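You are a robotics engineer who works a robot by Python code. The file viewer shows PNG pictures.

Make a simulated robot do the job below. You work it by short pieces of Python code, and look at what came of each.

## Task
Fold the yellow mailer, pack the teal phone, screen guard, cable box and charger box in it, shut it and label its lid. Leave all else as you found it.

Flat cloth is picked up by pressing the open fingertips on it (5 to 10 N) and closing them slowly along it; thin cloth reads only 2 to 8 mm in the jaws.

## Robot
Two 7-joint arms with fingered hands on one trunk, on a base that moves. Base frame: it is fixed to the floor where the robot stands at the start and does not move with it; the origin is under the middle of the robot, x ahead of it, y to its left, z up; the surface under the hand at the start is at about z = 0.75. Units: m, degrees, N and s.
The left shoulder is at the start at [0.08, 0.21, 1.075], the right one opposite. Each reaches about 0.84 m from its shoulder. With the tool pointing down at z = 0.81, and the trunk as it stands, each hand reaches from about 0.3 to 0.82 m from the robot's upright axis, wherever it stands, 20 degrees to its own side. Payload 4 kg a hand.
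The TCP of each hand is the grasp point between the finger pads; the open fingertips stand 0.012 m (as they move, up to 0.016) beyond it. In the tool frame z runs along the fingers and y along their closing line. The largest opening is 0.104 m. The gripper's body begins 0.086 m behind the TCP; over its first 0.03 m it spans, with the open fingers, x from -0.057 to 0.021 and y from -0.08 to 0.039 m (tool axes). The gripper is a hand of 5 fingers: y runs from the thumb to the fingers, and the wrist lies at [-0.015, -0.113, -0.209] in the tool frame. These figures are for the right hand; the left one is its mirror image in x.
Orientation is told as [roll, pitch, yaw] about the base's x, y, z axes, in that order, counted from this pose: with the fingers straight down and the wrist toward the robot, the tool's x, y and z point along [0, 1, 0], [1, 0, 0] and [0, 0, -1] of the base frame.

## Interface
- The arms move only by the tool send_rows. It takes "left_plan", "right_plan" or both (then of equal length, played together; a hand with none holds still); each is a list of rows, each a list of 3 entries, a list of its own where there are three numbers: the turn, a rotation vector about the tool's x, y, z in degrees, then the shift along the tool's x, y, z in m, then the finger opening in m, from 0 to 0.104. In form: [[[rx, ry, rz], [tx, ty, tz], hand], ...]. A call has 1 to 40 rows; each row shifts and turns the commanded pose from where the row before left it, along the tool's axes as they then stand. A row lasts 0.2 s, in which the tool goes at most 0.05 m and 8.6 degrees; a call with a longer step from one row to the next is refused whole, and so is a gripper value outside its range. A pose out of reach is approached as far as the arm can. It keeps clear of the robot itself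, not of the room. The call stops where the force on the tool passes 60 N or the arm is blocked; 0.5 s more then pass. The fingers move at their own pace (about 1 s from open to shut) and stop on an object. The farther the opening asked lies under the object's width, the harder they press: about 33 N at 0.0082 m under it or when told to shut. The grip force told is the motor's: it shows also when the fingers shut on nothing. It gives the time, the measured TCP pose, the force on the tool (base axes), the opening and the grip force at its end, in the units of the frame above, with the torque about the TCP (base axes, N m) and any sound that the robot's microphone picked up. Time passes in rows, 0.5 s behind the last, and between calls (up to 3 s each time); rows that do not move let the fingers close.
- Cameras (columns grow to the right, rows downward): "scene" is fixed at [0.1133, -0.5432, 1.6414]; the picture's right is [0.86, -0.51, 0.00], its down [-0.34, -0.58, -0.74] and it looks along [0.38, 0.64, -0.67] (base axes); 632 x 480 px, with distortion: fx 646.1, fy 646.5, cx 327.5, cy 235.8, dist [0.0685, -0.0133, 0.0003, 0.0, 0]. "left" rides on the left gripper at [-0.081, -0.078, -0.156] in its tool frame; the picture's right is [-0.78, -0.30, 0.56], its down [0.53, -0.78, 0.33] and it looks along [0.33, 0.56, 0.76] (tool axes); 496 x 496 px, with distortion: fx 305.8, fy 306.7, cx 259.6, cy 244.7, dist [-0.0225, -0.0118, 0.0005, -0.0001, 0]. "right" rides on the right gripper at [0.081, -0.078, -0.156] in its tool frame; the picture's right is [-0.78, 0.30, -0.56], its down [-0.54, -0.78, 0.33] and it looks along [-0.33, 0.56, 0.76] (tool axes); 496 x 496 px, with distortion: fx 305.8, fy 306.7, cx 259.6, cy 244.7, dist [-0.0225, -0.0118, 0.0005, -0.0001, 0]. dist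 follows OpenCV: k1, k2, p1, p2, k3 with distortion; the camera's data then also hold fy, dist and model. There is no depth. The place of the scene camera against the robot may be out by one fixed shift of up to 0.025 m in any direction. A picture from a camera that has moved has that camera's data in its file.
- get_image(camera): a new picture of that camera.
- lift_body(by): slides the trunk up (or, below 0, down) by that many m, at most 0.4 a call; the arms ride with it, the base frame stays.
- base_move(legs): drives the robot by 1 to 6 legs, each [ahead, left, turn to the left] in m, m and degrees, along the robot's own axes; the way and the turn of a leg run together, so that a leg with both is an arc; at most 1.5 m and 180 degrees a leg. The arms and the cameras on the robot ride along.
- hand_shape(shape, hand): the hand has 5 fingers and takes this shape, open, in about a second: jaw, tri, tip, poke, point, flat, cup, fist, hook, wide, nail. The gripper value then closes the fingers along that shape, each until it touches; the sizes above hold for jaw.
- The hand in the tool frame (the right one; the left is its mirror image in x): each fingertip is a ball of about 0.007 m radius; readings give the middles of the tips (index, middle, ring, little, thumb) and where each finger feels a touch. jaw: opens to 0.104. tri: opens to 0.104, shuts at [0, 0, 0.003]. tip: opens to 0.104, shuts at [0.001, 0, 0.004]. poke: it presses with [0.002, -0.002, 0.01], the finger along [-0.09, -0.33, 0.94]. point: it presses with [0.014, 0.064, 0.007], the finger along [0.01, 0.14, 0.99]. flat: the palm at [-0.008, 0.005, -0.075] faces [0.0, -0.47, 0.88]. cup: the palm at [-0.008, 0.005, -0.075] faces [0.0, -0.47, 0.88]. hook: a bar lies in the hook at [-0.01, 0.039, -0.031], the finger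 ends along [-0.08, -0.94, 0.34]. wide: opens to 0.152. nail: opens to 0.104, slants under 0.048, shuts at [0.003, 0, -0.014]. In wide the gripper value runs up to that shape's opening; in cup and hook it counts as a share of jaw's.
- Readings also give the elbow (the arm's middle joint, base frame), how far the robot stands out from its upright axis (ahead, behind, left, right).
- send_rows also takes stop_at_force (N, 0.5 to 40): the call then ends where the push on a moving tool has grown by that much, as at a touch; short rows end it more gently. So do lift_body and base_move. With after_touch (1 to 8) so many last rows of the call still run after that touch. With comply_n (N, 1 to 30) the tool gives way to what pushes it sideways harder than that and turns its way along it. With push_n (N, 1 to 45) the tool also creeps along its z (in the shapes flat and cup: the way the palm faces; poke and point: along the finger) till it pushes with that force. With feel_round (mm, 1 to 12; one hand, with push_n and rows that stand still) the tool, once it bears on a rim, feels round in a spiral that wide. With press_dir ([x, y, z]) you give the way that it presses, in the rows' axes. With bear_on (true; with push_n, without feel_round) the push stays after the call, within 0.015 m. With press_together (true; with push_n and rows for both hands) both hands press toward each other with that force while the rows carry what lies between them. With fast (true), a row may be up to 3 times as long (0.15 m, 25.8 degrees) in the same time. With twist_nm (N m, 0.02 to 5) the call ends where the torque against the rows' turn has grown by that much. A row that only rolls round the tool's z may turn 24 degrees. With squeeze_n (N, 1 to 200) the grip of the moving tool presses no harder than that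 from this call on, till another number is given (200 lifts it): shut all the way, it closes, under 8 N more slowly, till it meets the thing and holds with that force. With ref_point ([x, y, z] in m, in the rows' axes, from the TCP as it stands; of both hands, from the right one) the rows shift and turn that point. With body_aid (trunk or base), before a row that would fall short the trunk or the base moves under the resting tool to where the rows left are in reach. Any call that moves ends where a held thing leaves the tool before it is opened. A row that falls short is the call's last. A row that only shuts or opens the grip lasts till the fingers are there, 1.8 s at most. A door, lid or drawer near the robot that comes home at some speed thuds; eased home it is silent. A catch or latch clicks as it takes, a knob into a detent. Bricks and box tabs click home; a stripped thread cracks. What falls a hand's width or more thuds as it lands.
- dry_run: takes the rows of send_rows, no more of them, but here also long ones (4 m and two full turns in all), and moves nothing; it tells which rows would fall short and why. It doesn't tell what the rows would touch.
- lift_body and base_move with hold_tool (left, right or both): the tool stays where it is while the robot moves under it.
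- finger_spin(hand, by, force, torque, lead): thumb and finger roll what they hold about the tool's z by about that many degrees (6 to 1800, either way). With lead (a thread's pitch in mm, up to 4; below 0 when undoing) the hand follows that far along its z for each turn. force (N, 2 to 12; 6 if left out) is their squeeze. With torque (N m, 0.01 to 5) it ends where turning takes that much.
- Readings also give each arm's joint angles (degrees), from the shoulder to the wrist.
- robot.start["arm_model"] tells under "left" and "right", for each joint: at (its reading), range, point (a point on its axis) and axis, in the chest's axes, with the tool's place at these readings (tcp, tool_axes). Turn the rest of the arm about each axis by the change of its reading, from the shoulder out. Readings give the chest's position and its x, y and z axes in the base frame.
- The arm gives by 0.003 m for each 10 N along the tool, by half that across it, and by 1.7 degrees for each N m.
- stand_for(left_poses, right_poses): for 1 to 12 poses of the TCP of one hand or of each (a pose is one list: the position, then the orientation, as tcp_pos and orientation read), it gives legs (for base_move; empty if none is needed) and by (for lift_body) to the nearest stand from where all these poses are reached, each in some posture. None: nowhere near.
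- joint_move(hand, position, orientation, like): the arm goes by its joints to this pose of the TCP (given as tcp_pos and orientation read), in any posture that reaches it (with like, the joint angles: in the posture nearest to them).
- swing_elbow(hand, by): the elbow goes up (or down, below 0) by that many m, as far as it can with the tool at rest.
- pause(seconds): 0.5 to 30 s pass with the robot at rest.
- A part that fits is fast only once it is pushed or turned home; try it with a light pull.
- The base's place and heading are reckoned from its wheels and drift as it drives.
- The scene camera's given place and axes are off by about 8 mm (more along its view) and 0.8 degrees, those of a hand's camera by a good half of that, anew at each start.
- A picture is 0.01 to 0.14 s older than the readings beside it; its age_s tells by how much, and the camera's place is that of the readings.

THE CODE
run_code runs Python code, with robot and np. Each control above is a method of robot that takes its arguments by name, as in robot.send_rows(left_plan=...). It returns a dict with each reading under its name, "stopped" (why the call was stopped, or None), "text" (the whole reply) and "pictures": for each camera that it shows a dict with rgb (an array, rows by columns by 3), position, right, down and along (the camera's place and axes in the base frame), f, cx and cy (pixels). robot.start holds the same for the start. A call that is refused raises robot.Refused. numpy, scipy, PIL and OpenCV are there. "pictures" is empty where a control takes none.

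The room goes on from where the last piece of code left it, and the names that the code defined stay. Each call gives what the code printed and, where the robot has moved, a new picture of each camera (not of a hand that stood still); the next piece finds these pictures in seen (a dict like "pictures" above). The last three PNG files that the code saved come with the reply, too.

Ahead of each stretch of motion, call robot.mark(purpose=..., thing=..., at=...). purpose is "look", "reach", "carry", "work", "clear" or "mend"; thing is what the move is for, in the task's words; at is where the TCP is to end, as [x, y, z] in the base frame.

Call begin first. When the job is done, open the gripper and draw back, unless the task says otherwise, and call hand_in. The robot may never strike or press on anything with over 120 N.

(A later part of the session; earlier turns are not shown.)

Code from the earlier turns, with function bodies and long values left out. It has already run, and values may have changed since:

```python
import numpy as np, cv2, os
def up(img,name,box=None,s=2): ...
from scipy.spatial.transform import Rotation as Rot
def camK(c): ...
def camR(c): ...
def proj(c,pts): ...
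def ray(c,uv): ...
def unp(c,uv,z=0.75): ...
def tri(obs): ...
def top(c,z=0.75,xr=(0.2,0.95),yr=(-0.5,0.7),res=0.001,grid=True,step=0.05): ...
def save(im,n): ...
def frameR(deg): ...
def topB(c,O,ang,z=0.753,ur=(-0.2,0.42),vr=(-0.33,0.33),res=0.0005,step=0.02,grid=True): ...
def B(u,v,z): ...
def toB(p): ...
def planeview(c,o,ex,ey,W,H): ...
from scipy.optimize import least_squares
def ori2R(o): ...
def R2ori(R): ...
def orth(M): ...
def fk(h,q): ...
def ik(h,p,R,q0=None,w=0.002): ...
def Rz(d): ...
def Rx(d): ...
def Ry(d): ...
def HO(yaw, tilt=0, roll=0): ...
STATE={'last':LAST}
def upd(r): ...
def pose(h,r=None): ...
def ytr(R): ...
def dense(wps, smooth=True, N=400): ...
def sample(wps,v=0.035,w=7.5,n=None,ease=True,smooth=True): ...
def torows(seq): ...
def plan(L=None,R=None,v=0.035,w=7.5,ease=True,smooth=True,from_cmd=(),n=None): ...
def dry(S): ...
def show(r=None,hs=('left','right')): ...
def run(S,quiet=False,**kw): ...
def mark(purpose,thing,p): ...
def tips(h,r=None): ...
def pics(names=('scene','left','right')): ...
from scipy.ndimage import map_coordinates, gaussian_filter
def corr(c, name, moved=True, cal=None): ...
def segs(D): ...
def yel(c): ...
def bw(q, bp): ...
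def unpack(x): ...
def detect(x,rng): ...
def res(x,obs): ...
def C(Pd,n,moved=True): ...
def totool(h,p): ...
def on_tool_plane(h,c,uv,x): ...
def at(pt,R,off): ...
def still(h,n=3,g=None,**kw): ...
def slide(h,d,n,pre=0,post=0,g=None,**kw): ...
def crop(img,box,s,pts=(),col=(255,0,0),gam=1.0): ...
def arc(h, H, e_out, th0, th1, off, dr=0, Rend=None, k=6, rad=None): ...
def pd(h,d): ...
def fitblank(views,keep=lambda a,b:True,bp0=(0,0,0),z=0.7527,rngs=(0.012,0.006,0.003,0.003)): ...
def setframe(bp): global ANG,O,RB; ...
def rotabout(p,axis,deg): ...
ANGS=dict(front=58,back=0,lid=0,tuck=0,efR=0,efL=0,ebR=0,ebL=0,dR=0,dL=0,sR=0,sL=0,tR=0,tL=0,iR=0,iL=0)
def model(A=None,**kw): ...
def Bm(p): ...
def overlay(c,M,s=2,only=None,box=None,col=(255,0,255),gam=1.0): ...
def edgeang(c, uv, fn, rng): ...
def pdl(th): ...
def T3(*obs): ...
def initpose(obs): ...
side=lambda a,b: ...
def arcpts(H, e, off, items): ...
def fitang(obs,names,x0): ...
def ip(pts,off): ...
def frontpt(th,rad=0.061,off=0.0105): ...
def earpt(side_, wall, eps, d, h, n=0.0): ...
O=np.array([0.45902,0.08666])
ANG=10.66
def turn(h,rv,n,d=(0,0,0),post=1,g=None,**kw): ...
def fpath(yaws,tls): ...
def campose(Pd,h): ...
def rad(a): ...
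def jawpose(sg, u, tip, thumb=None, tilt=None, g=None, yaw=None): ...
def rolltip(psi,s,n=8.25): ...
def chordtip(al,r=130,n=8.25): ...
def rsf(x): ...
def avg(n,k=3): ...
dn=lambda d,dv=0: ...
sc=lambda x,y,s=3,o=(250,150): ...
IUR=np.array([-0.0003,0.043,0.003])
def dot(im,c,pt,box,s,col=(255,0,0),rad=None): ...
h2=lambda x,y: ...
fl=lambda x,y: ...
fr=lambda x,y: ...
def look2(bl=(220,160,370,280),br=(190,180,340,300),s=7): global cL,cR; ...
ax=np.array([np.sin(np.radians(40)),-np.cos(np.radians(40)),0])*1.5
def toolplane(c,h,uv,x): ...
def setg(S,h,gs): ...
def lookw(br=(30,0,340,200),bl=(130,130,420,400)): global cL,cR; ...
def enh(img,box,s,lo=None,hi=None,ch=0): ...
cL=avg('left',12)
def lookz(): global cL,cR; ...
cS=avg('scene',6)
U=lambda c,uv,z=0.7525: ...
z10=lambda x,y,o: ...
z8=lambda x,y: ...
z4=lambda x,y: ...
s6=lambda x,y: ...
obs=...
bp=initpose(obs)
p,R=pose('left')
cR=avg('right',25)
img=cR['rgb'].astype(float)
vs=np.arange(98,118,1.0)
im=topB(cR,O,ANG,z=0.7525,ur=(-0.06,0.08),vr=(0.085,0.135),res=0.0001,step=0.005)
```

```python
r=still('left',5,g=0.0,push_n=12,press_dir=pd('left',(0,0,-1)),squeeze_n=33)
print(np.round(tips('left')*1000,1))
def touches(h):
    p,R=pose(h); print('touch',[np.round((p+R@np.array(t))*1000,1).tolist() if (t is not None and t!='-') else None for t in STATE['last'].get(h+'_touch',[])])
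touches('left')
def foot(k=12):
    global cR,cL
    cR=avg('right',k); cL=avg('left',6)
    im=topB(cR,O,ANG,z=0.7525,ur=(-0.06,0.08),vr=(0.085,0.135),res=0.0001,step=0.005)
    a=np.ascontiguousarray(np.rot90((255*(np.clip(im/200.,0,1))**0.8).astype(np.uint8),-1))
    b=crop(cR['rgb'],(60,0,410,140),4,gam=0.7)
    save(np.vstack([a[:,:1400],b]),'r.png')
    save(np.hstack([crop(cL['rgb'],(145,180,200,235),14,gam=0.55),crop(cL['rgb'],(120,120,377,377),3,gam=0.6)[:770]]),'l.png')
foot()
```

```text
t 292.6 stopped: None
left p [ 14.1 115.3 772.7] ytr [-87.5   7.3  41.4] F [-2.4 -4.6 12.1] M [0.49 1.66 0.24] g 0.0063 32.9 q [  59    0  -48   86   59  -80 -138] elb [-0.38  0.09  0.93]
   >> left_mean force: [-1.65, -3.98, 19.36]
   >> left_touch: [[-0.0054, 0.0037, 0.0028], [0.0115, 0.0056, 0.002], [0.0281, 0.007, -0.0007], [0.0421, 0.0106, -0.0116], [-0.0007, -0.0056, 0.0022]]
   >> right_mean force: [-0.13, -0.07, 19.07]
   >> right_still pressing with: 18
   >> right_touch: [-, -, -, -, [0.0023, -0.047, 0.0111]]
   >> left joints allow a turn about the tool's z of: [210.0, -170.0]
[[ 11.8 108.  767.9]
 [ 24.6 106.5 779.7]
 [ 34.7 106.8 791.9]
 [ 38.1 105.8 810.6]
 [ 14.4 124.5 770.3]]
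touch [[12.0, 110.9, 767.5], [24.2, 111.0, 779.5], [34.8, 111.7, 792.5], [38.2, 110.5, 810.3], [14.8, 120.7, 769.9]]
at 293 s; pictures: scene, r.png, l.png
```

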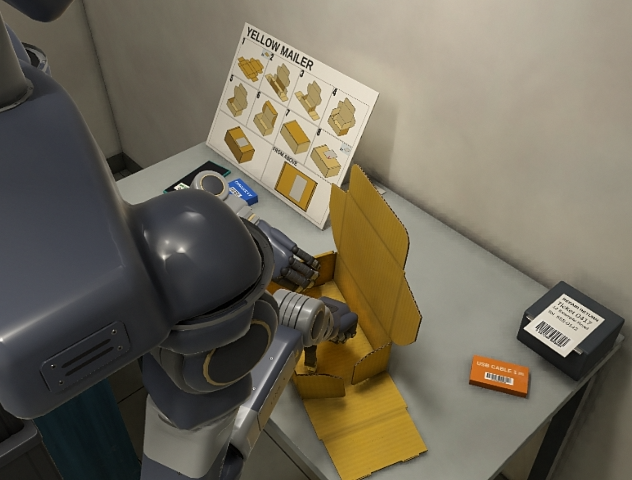

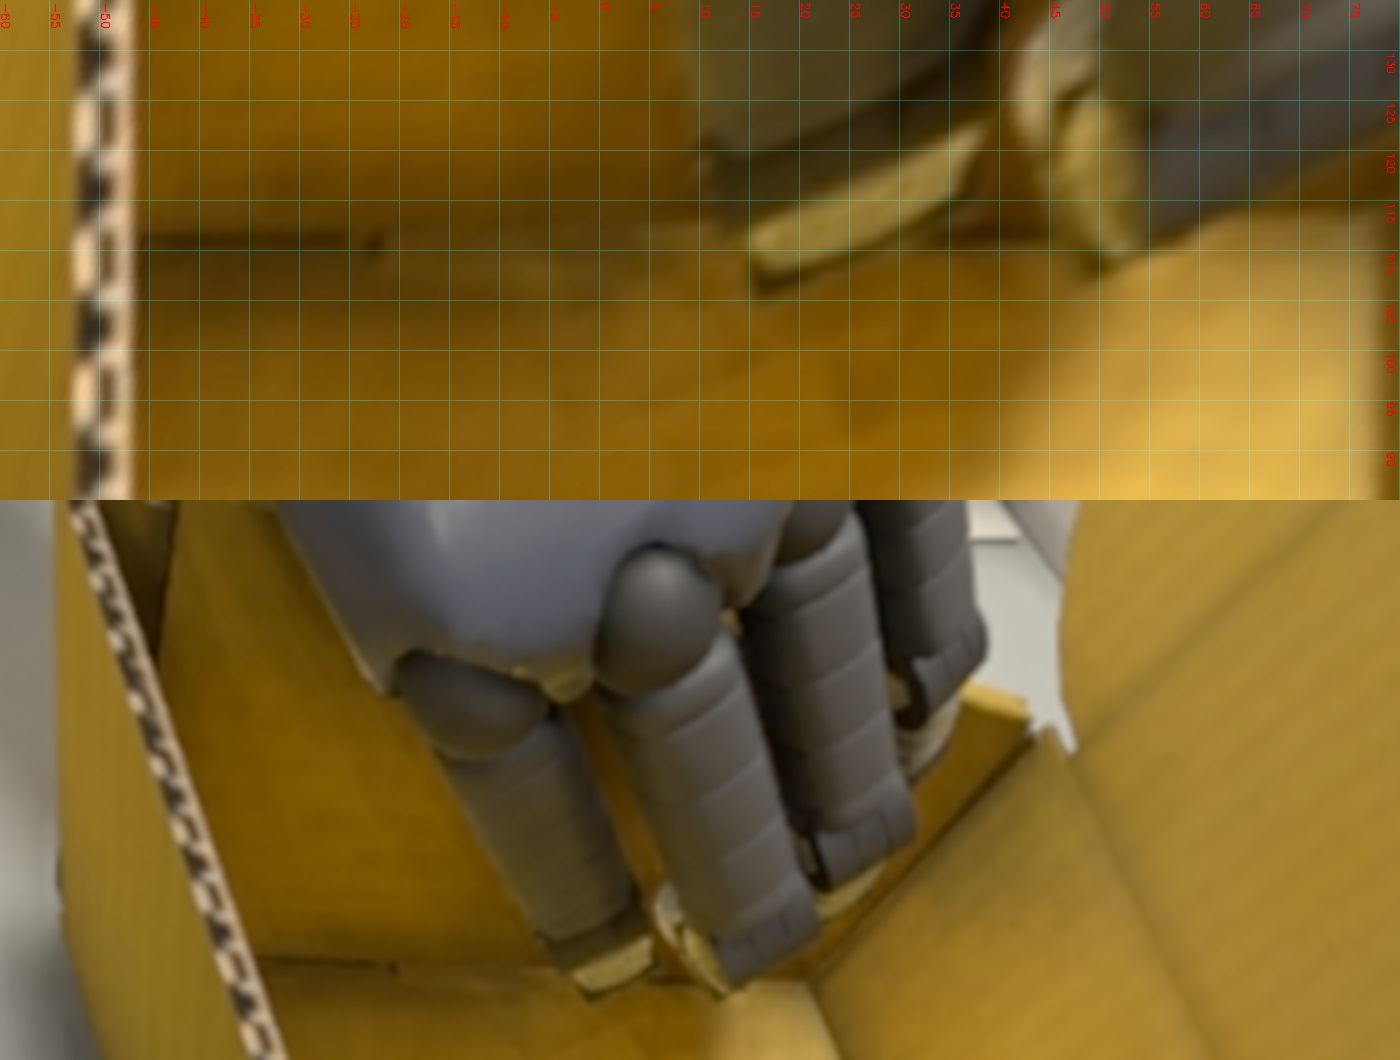

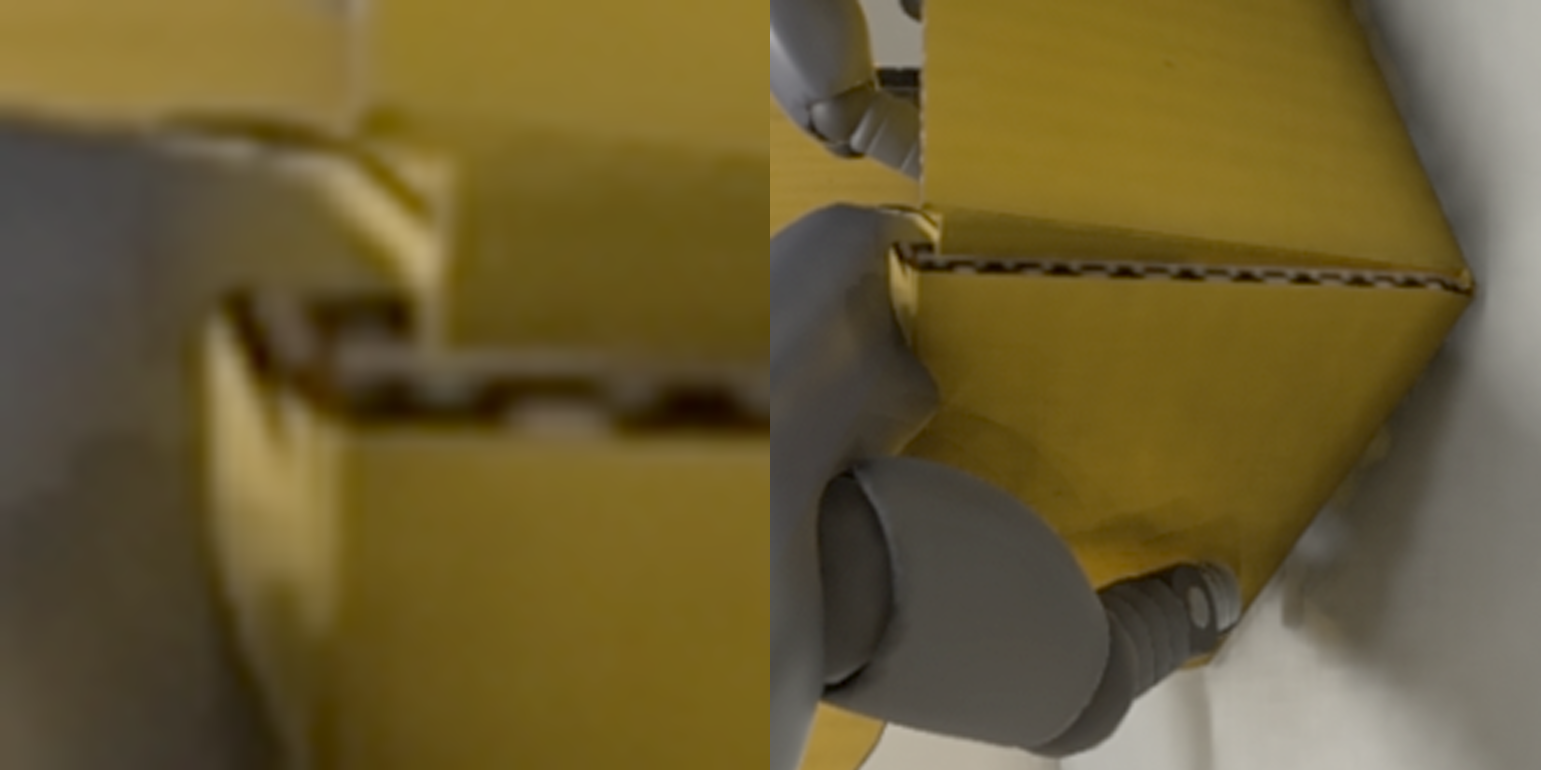

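```python
r=still('left',6,g=0.0,push_n=45,press_dir=pd('left',(0,0,-1)),squeeze_n=14)
print(np.round(tips('left')*1000,1)); touches('left'); foot()
```

```text
t 294.1 stopped: None
left p [ 13.7 115.3 769.7] ytr [-86.9   7.4  40.8] F [-0.1 -3.4 43.3] M [0.39 2.57 0.26] g 0.0081 14.2 q [  59    1  -48   85   59  -79 -138] elb [-0.38  0.09  0.92]
   >> left_mean force: [-0.83, -3.49, 37.53]
   >> left_touch: [[-0.0053, 0.0032, 0.003], [0.0123, 0.0043, 0.0023], [0.0285, 0.0072, -0.0007], [0.0428, 0.0102, -0.0116], [-0.0005, -0.0059, 0.0033]]
   >> right_mean force: [0.06, -0.06, 17.81]
   >> right_still pressing with: 18
   >> right_touch: [-, -, -, -, [0.0022, -0.0443, 0.0106]]
   >> left joints allow a turn about the tool's z of: [210.0, -180.0]
   >> heard: click, click
[[ 12.6 107.2 765.3]
 [ 24.3 106.6 776.6]
 [ 34.7 106.4 789.6]
 [ 39.5 107.8 808.4]
 [ 15.  126.6 767.4]]
touch [[11.8, 111.3, 764.4], [24.6, 112.4, 776.5], [35.0, 111.8, 789.6], [38.7, 111.3, 807.5], [15.1, 120.9, 766.1]]
at 294 s; pictures: scene, r.png, l.png
```

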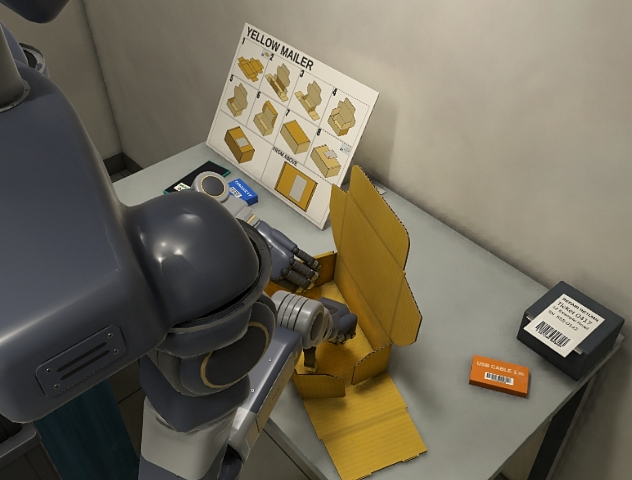

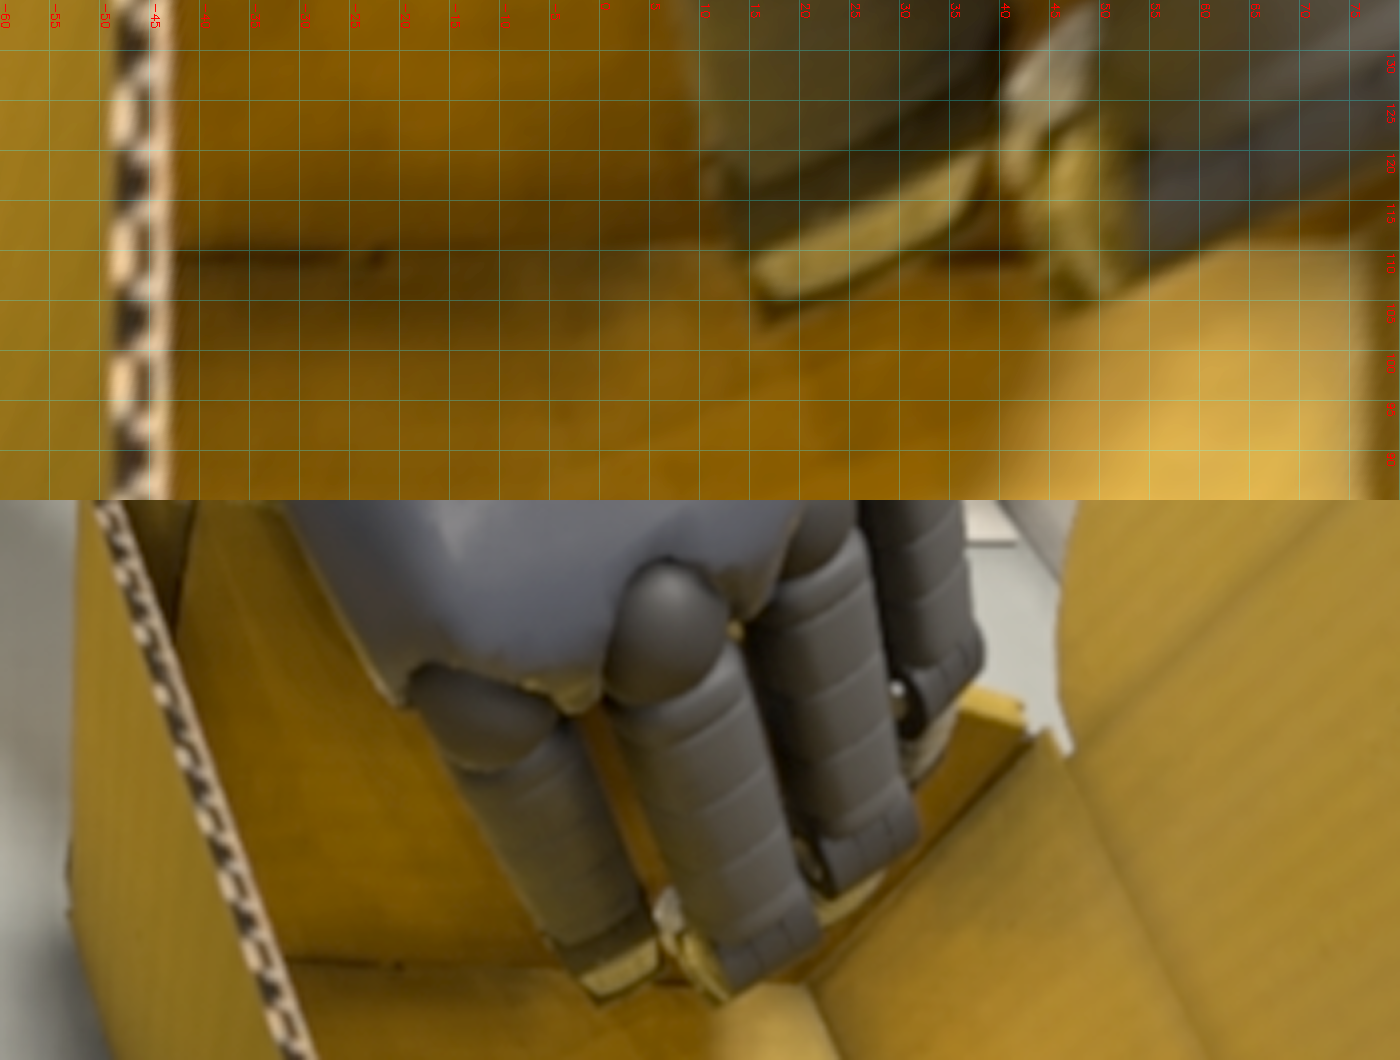

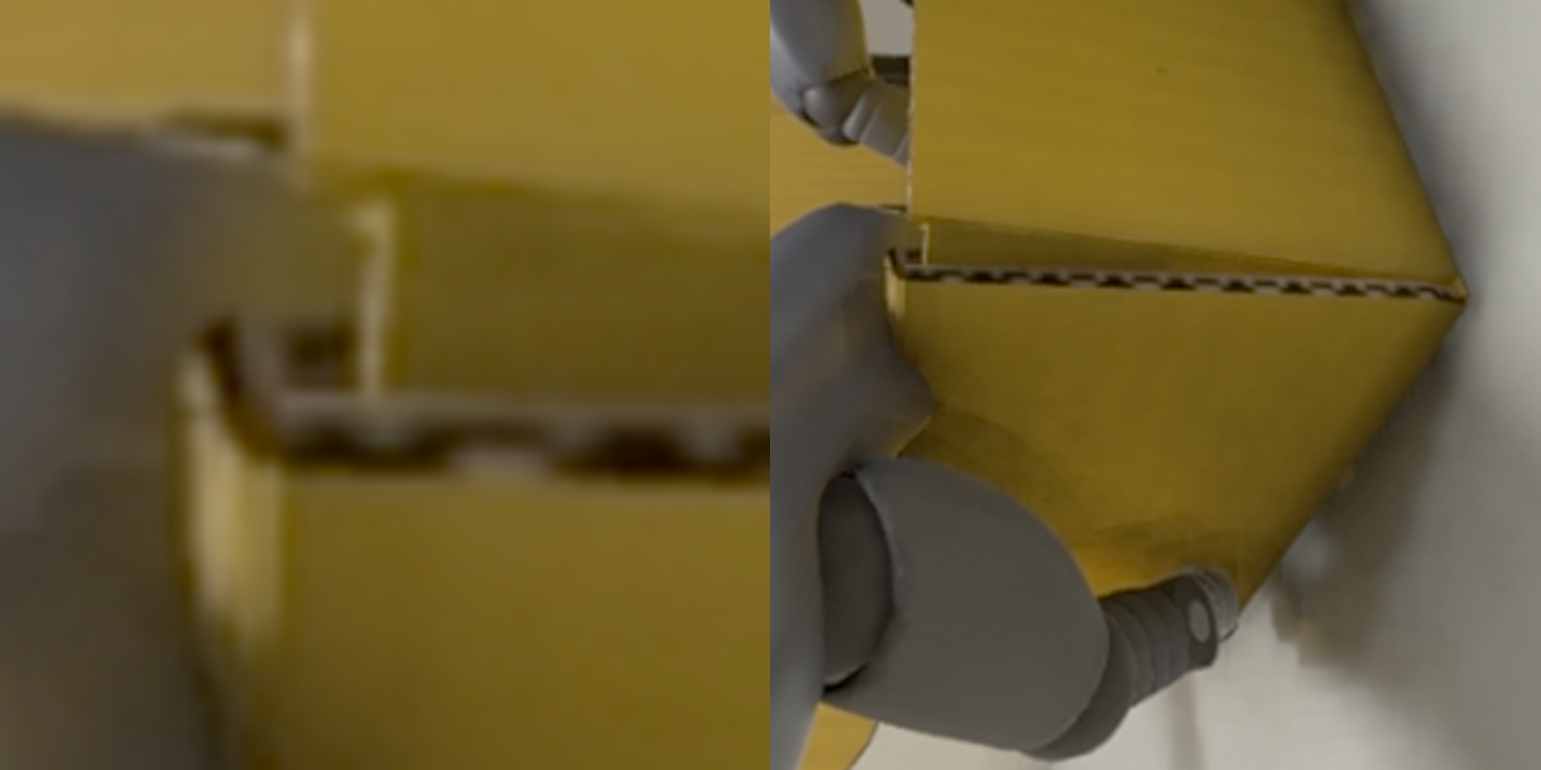

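```python
import linecache
keys=sorted([k for k in linecache.cache if str(k).startswith('code')],key=lambda k:int(k[4:]))
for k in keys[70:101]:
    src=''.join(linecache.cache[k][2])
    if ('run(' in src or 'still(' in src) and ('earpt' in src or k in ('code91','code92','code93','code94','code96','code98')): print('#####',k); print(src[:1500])
cS=avg('scene',6); cR=avg('right',4)
M=model(back=86,front=86,efR=66,ebR=85)
save(overlay(cS,M,6,box=(280,300,450,480),gam=0.8,only=['base','front','back','efR','ebR','sR','iR','dR']),'s.png')
save(overlay(cR,M,2,only=['base','front','back','efR','ebR','sR','slot','lid','dR']),'r.png')
```

```text
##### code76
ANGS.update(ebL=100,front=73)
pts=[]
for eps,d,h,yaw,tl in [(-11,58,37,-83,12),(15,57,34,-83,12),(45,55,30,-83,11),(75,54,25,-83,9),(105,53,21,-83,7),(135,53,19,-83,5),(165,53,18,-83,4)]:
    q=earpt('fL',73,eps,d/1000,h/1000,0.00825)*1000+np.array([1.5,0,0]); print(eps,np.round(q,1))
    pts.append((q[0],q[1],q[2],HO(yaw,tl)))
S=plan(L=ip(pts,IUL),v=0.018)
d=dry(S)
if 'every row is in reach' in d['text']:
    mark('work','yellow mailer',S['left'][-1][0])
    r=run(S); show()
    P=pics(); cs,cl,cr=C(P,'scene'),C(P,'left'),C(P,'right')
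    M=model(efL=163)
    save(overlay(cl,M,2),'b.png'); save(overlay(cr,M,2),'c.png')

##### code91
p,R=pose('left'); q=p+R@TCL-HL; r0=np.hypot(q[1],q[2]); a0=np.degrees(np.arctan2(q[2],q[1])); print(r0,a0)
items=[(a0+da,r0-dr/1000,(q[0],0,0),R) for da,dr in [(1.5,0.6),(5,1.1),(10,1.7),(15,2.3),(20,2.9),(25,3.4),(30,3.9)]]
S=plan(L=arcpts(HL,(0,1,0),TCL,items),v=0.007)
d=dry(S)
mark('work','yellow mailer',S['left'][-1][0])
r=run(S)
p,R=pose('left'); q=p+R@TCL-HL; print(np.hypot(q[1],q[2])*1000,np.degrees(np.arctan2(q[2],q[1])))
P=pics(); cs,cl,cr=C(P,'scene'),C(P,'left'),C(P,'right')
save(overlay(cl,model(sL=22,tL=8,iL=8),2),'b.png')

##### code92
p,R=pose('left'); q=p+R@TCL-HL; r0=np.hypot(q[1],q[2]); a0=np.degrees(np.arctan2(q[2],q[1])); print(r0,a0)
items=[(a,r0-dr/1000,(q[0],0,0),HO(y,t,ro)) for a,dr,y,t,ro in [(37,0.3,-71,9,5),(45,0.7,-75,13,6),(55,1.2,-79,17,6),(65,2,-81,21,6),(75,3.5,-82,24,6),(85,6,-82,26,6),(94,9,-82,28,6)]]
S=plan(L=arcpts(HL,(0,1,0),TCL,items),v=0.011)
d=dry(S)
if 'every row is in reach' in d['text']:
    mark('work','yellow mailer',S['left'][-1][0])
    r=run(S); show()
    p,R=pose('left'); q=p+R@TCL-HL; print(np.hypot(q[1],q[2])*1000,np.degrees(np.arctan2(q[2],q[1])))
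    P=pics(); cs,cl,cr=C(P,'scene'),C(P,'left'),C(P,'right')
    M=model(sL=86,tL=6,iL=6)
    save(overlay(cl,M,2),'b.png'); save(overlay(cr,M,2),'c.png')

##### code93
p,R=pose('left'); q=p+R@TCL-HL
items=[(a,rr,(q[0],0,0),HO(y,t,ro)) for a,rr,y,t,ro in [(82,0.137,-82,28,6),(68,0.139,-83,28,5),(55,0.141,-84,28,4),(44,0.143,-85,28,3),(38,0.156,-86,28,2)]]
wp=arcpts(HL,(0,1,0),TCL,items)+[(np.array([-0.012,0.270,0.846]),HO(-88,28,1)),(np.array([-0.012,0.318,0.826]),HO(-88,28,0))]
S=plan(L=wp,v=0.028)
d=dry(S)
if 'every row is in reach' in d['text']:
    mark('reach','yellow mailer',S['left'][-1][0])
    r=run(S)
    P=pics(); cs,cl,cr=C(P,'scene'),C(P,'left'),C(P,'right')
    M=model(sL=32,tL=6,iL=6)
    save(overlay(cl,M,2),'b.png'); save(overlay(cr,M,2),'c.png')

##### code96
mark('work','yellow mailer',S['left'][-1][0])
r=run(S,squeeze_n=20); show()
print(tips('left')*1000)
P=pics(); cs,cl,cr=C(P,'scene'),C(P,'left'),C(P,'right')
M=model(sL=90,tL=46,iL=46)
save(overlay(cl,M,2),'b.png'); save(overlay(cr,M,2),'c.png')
at 294 s; pictures: s.png, r.png
```

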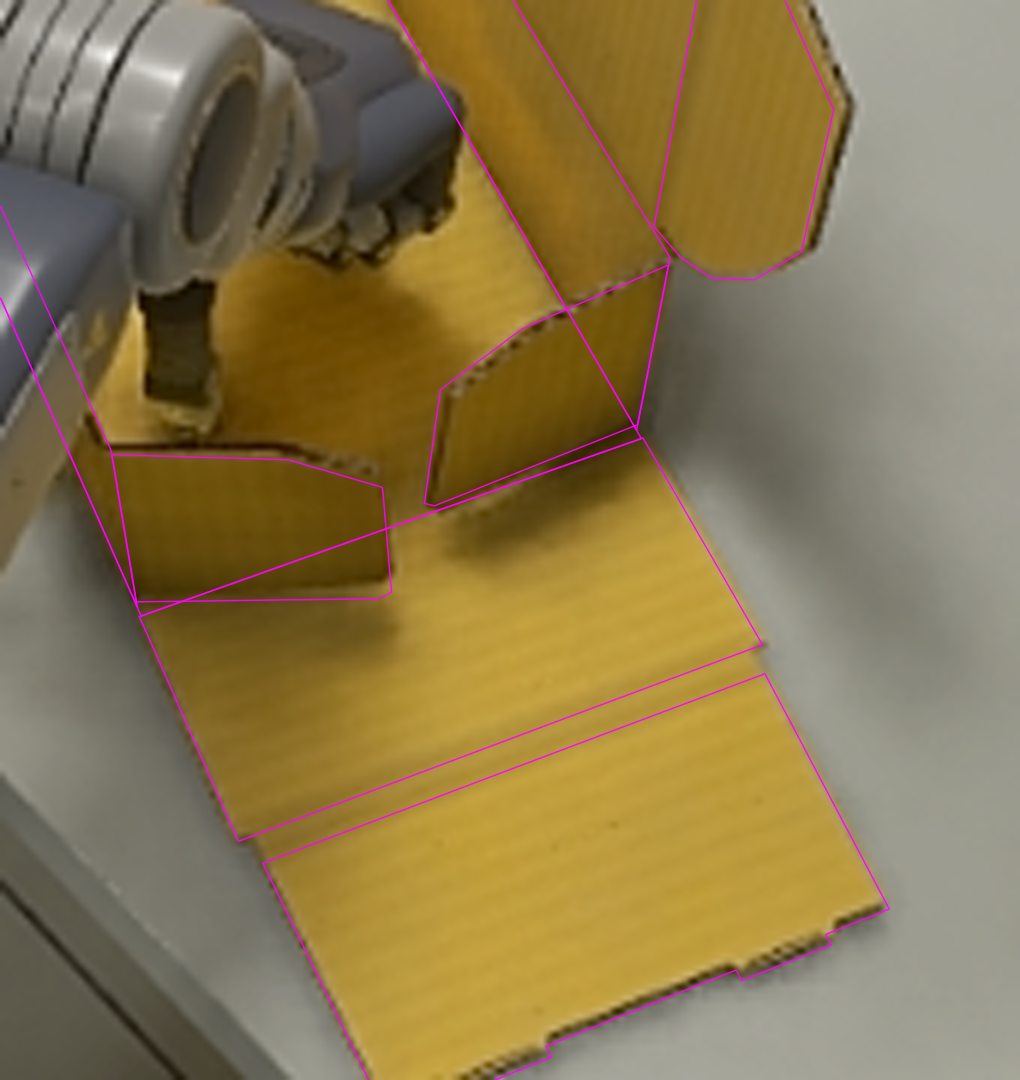

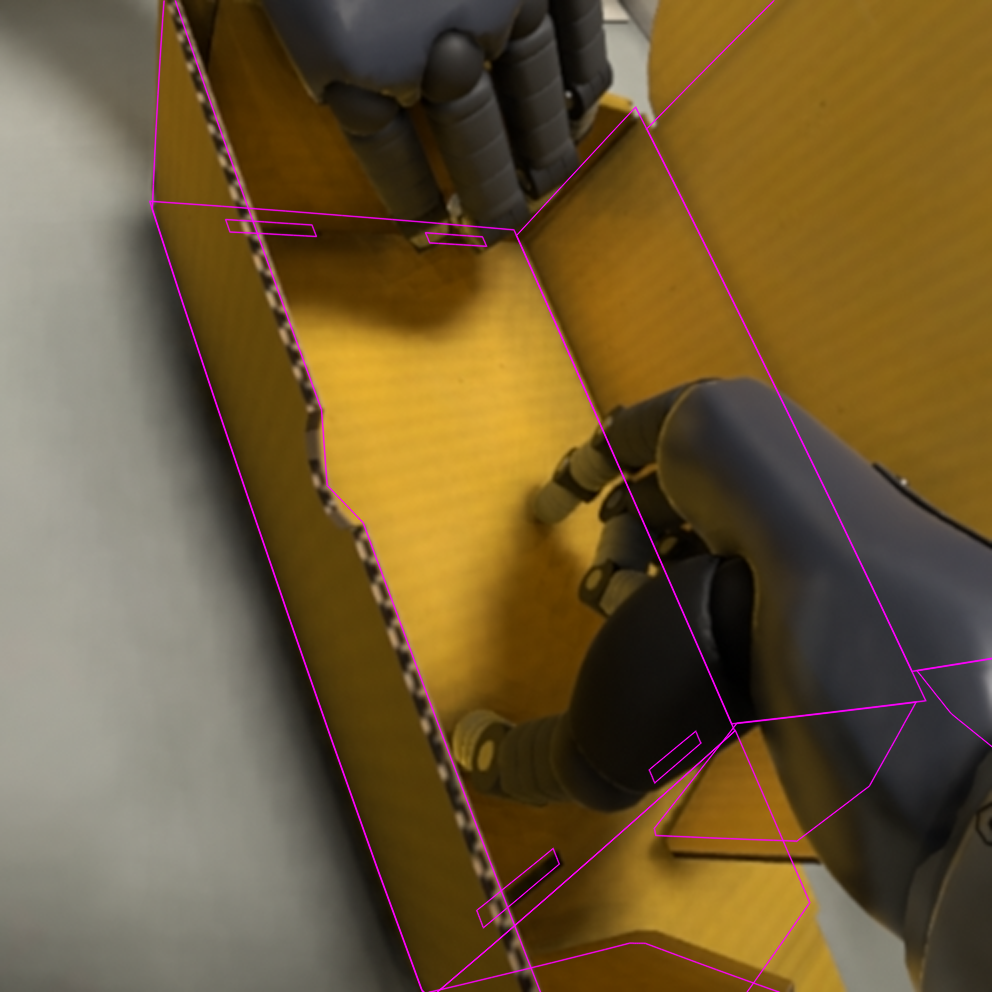

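```python
ANGS.update(front=85,back=85,efR=68,ebR=80,sL=90,tL=88,iL=92)
q0=earpt('fR',85,60,0.054,0.030,0.00825)*1000; print(q0)
Re=HO(83,5,0)
p,R=pose('right')
wp=[(p+[0,0,0.05],R),(np.array([-0.010,-0.055,0.868]),HO(52,1)),(at(np.array([q0[0],q0[1]+25,868])/1000,HO(76,4),IUR),HO(76,4)),(at(np.array([q0[0],q0[1]-4,835])/1000,Re,IUR),Re)]
S=plan(R=wp,v=0.035); d=dry(S)
if 'every row is in reach' in d['text']:
    mark('reach','yellow mailer: right front ear',wp[-1][0])
    run(S); show(hs=('left',)); print(np.round(tips('right')*1000,1))
    cR=avg('right',3); cS=avg('scene',3)
    save(overlay(cR,model(),2,only=['base','front','back','efR','ebR','sR','slot','iR']),'r.png')
```

```text
[ -34.63655997 -149.14470958  786.10219422]
10 rows; every row is in reach
right fingertips at the last pose, as now bent (base frame): [[0.413, -0.056, 0.825], [0.408, -0.107, 0.87], [0.423, -0.115, 0.878], [0.434, -0.119, 0.884], [0.394, -0.136, 0.818]]
t 297.3 stopped: None
right p [ -39.8 -193.3  823.3] ytr [82.9  5.4 -0.6] F [ 0.6 -0.2 -0.4] M [0.04 0.02 0.01] g 0.0703 0.0 q [ 11 -19  13 119  47 -95 -80] elb [-0.33 -0.31  0.95]
   >> left_touch: [[-0.0057, 0.0033, 0.003], [0.0121, 0.0051, 0.002], [0.0282, 0.0067, 0.0001], [0.043, 0.0092, -0.012], [0.0001, -0.0052, 0.002]]
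   >> right joints allow a turn about the tool's z of: [30.0, -30.0]
t 297.3 stopped: None
left p [ 14.2 116.  769.6] ytr [-87.3   7.9  40.6] F [-1.5 -0.4 44.9] M [0.15 2.53 0.01] g 0.0083 14.3 q [  59    1  -48   85   60  -79 -138] elb [-0.37  0.1   0.92]
   >> left_touch: [[-0.0057, 0.0033, 0.003], [0.0121, 0.0051, 0.002], [0.0282, 0.0067, 0.0001], [0.043, 0.0092, -0.012], [0.0001, -0.0052, 0.002]]
   >> right joints allow a turn about the tool's z of: [30.0, -30.0]
[[ -34.1 -150.7  824.1]
 [ -32.2 -203.   869.7]
 [ -17.7 -208.1  877.5]
 [  -4.9 -211.5  883.9]
 [ -45.1 -235.   817.1]]
at 297 s; pictures: scene, right, r.png
```

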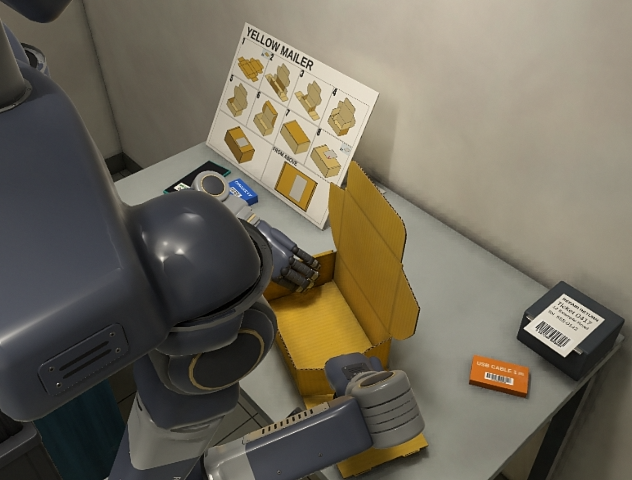

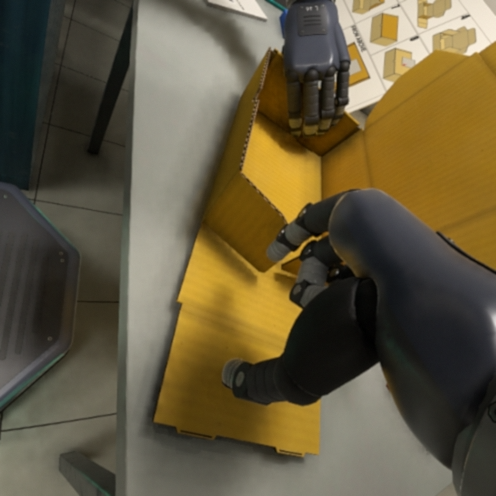

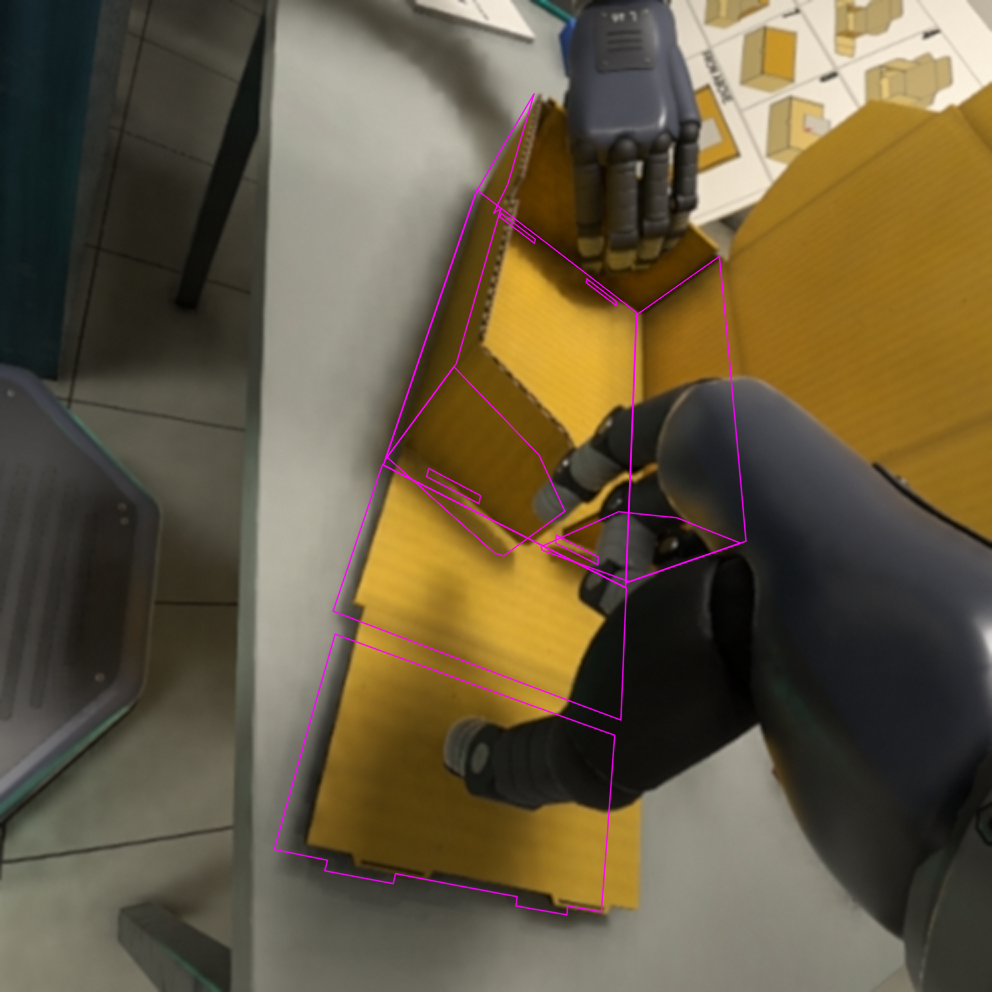

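```python
def tipT(x):
    # x: du,dv,yaw(deg),tip(deg) about the left bottom edge
    Rt=Rot.from_euler('x',-x[3],degrees=True).as_matrix(); P0=np.array([0,0.1195,0.75]); Ry_=Rot.from_euler('z',x[2],degrees=True).as_matrix()
    return lambda q:((np.atleast_2d(q)-P0)@Rt.T+P0)@Ry_.T+np.array([x[0],x[1],0])
def fittip(obs,names=(),a0=()):
    def rs(x):
        M=model(**dict(zip(names,x[4:]))); T=tipT(x)
        return np.concatenate([proj(c,Bm(T(M[k][i] if isinstance(k,str) else np.array(k)/1000)))[0]-np.array(uv) for c,k,i,uv in obs])
    s=least_squares(rs,[0,0,0,0]+list(a0),x_scale=[.01,.01,1,1]+[1]*len(a0)); print('shift',np.round(s.x[:2]*1000,1),'yaw,tip',np.round(s.x[2:4],2),dict(zip(names,np.round(s.x[4:],1))),np.round(s.fun,1)); return s.x
def tipM(M,x):
    T=tipT(x); return {k:T(v) for k,v in M.items()}
cL=avg('left',3); cS=avg('scene',5)
save(crop(cS['rgb'],(280,150,450,480),4,gam=0.8),'s.png')
obs=[(cR,(-69,-268,752.5),0,h2(308,845)),(cR,(69,-268,752.5),0,h2(638,908)),(cR,(-75,-191,752.5),0,h2(356,603)),(cR,'front',6,h2(483,345)),(cR,'base',3,h2(478,192)),(cR,'back',2,h2(722,258)),(cL,'base',3,(351.5,219))]
x=fittip(obs)
save(overlay(cR,tipM(model(),x),2,only=['base','front','back','efR','ebR','sR','slot','iR']),'r.png')
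save(overlay(cS,tipM(model(),x),4,box=(280,150,450,480)),'s.png')
```

```text
shift [2.3 3.3] yaw,tip [0.64 2.26] {} [ 0.3 -1.6 -0.6 -2.8  0.1  0.3 -1.5 -1.1 -0.1 -2.1 -1.6 -4.  -9.  -1.7]
at 297 s; pictures: r.png, s.png
```

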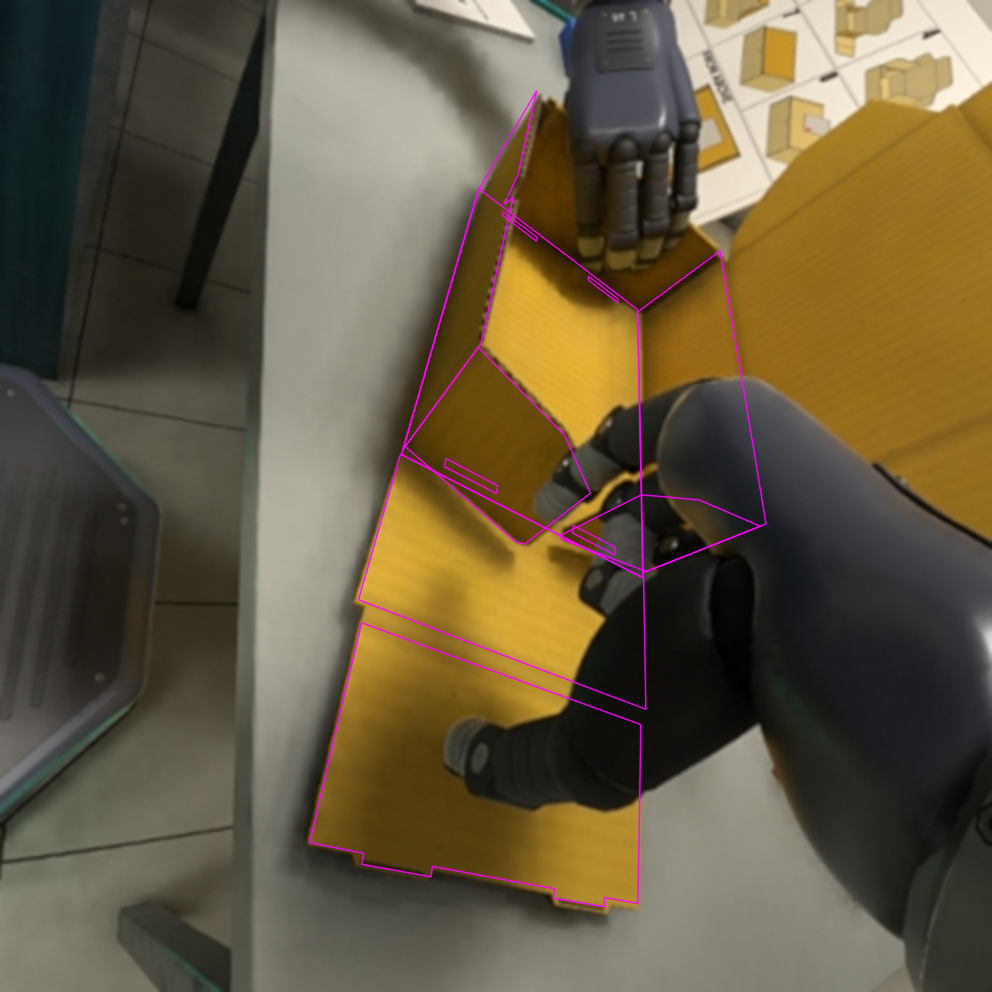

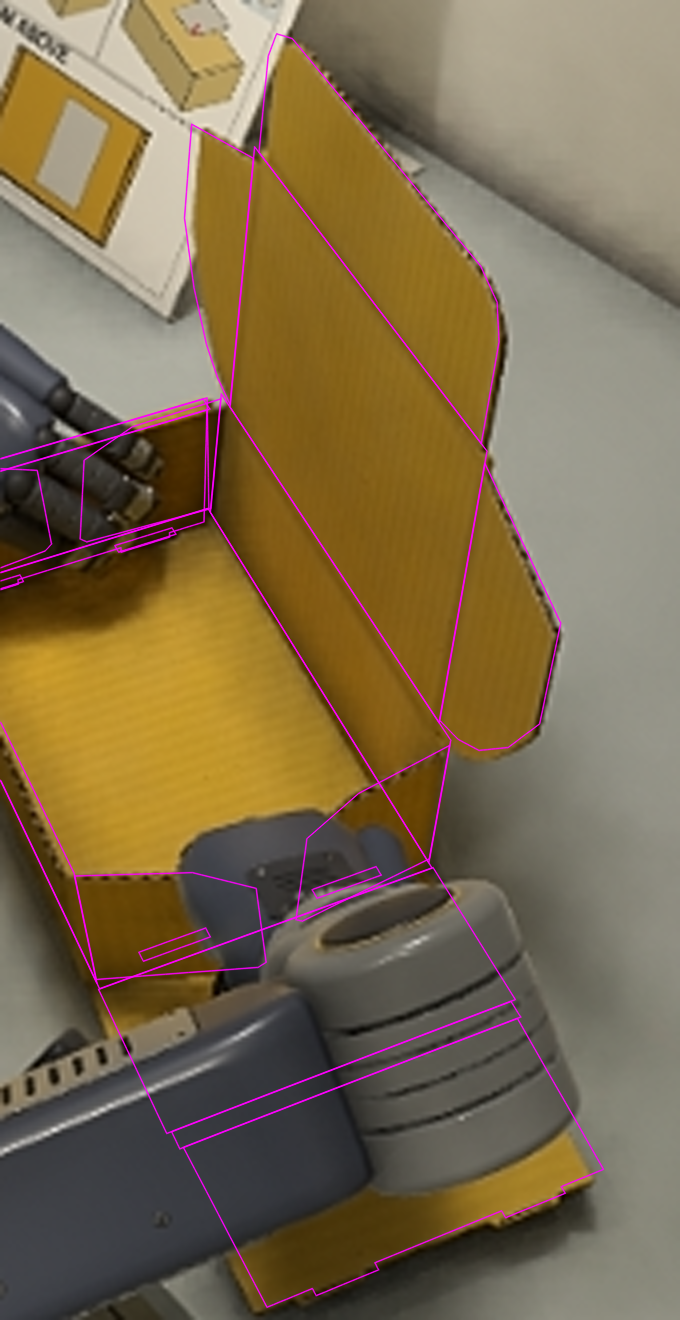

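```python
xt=np.array([0.0023,0.002,0.6,2.26]); T=tipT(xt)
pts=[]
for eps,d,h,tl in [(58,54,36,3),(72,54,29,1),(95,54,24,0),(120,53,21,-1),(143,53,19,-1),(165,53,19,-1)]:
    q=T(earpt('fR',85,eps,d/1000,h/1000,0.00825))[0]*1000+np.array([1.0,0,0]); print(eps,np.round(q,1))
    pts.append((q[0],q[1],q[2],HO(83,tl)))
S=plan(R=ip(pts,IUR),v=0.018); d=dry(S)
if 'every row is in reach' in d['text']:
    mark('work','yellow mailer: right front ear',S['right'][-1][0])
    run(S); show(hs=('left',)); print(np.round(tips('right')*1000,1))
    cR=avg('right',3); cS=avg('scene',3)
    save(overlay(cR,tipM(model(efR=165),xt),2,only=['base','front','back','efR','ebR','sR','slot','iR']),'r.png')
```

```text
58 [ -31.5 -147.1  802.6]
72 [ -23.7 -136.2  795.8]
95 [ -17.8 -115.3  790.5]
120 [-22.2 -92.7 786.2]
143 [-33.7 -74.9 782.5]
165 [-50.6 -63.4 780.6]
8 rows; every row is in reach
right fingertips at the last pose, as now bent (base frame): [[0.408, 0.032, 0.781], [0.406, -0.013, 0.832], [0.42, -0.02, 0.84], [0.432, -0.024, 0.846], [0.387, -0.05, 0.784]]
t 299.3 stopped: None
right p [ -55.7 -104.   786.2] ytr [83.3 -1.   0.4] F [0.5 0.5 0. ] M [ 0.07  0.02 -0.02] g 0.0709 0.0 q [  0 -18  -5 114  30 -78 -60] elb [-0.32 -0.34  0.94]
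   >> left_touch: [[-0.0051, 0.0048, 0.0026], [0.0117, 0.0048, 0.0037], [0.0279, 0.007, 0.0002], [0.0436, 0.0092, -0.0124], [0.0001, -0.0049, 0.002]]
   >> right_touch: [[0.0117, 0.0485, -0.0382], -, -, -, -]
   >> right joints allow a turn about the tool's z of: [60.0, -60.0]
t 299.3 stopped: None
left p [ 14.2 116.1 769.5] ytr [-87.3   7.9  40.7] F [-1.2 -1.1 45.2] M [0.11 2.53 0.03] g 0.0083 14.0 q [  59    1  -48   85   60  -79 -138] elb [-0.37  0.1   0.92]
   >> left_touch: [[-0.0051, 0.0048, 0.0026], [0.0117, 0.0048, 0.0037], [0.0279, 0.007, 0.0002], [0.0436, 0.0092, -0.0124], [0.0001, -0.0049, 0.002]]
   >> right_touch: [[0.0117, 0.0485, -0.0382], -, -, -, -]
   >> right joints allow a turn about the tool's z of: [60.0, -60.0]
[[ -50.3  -61.6  782.3]
 [ -46.6 -108.6  833.1]
 [ -31.9 -112.7  840.9]
 [ -18.8 -115.3  847.3]
 [ -60.8 -146.2  784.7]]
at 299 s; pictures: scene, right, r.png
```

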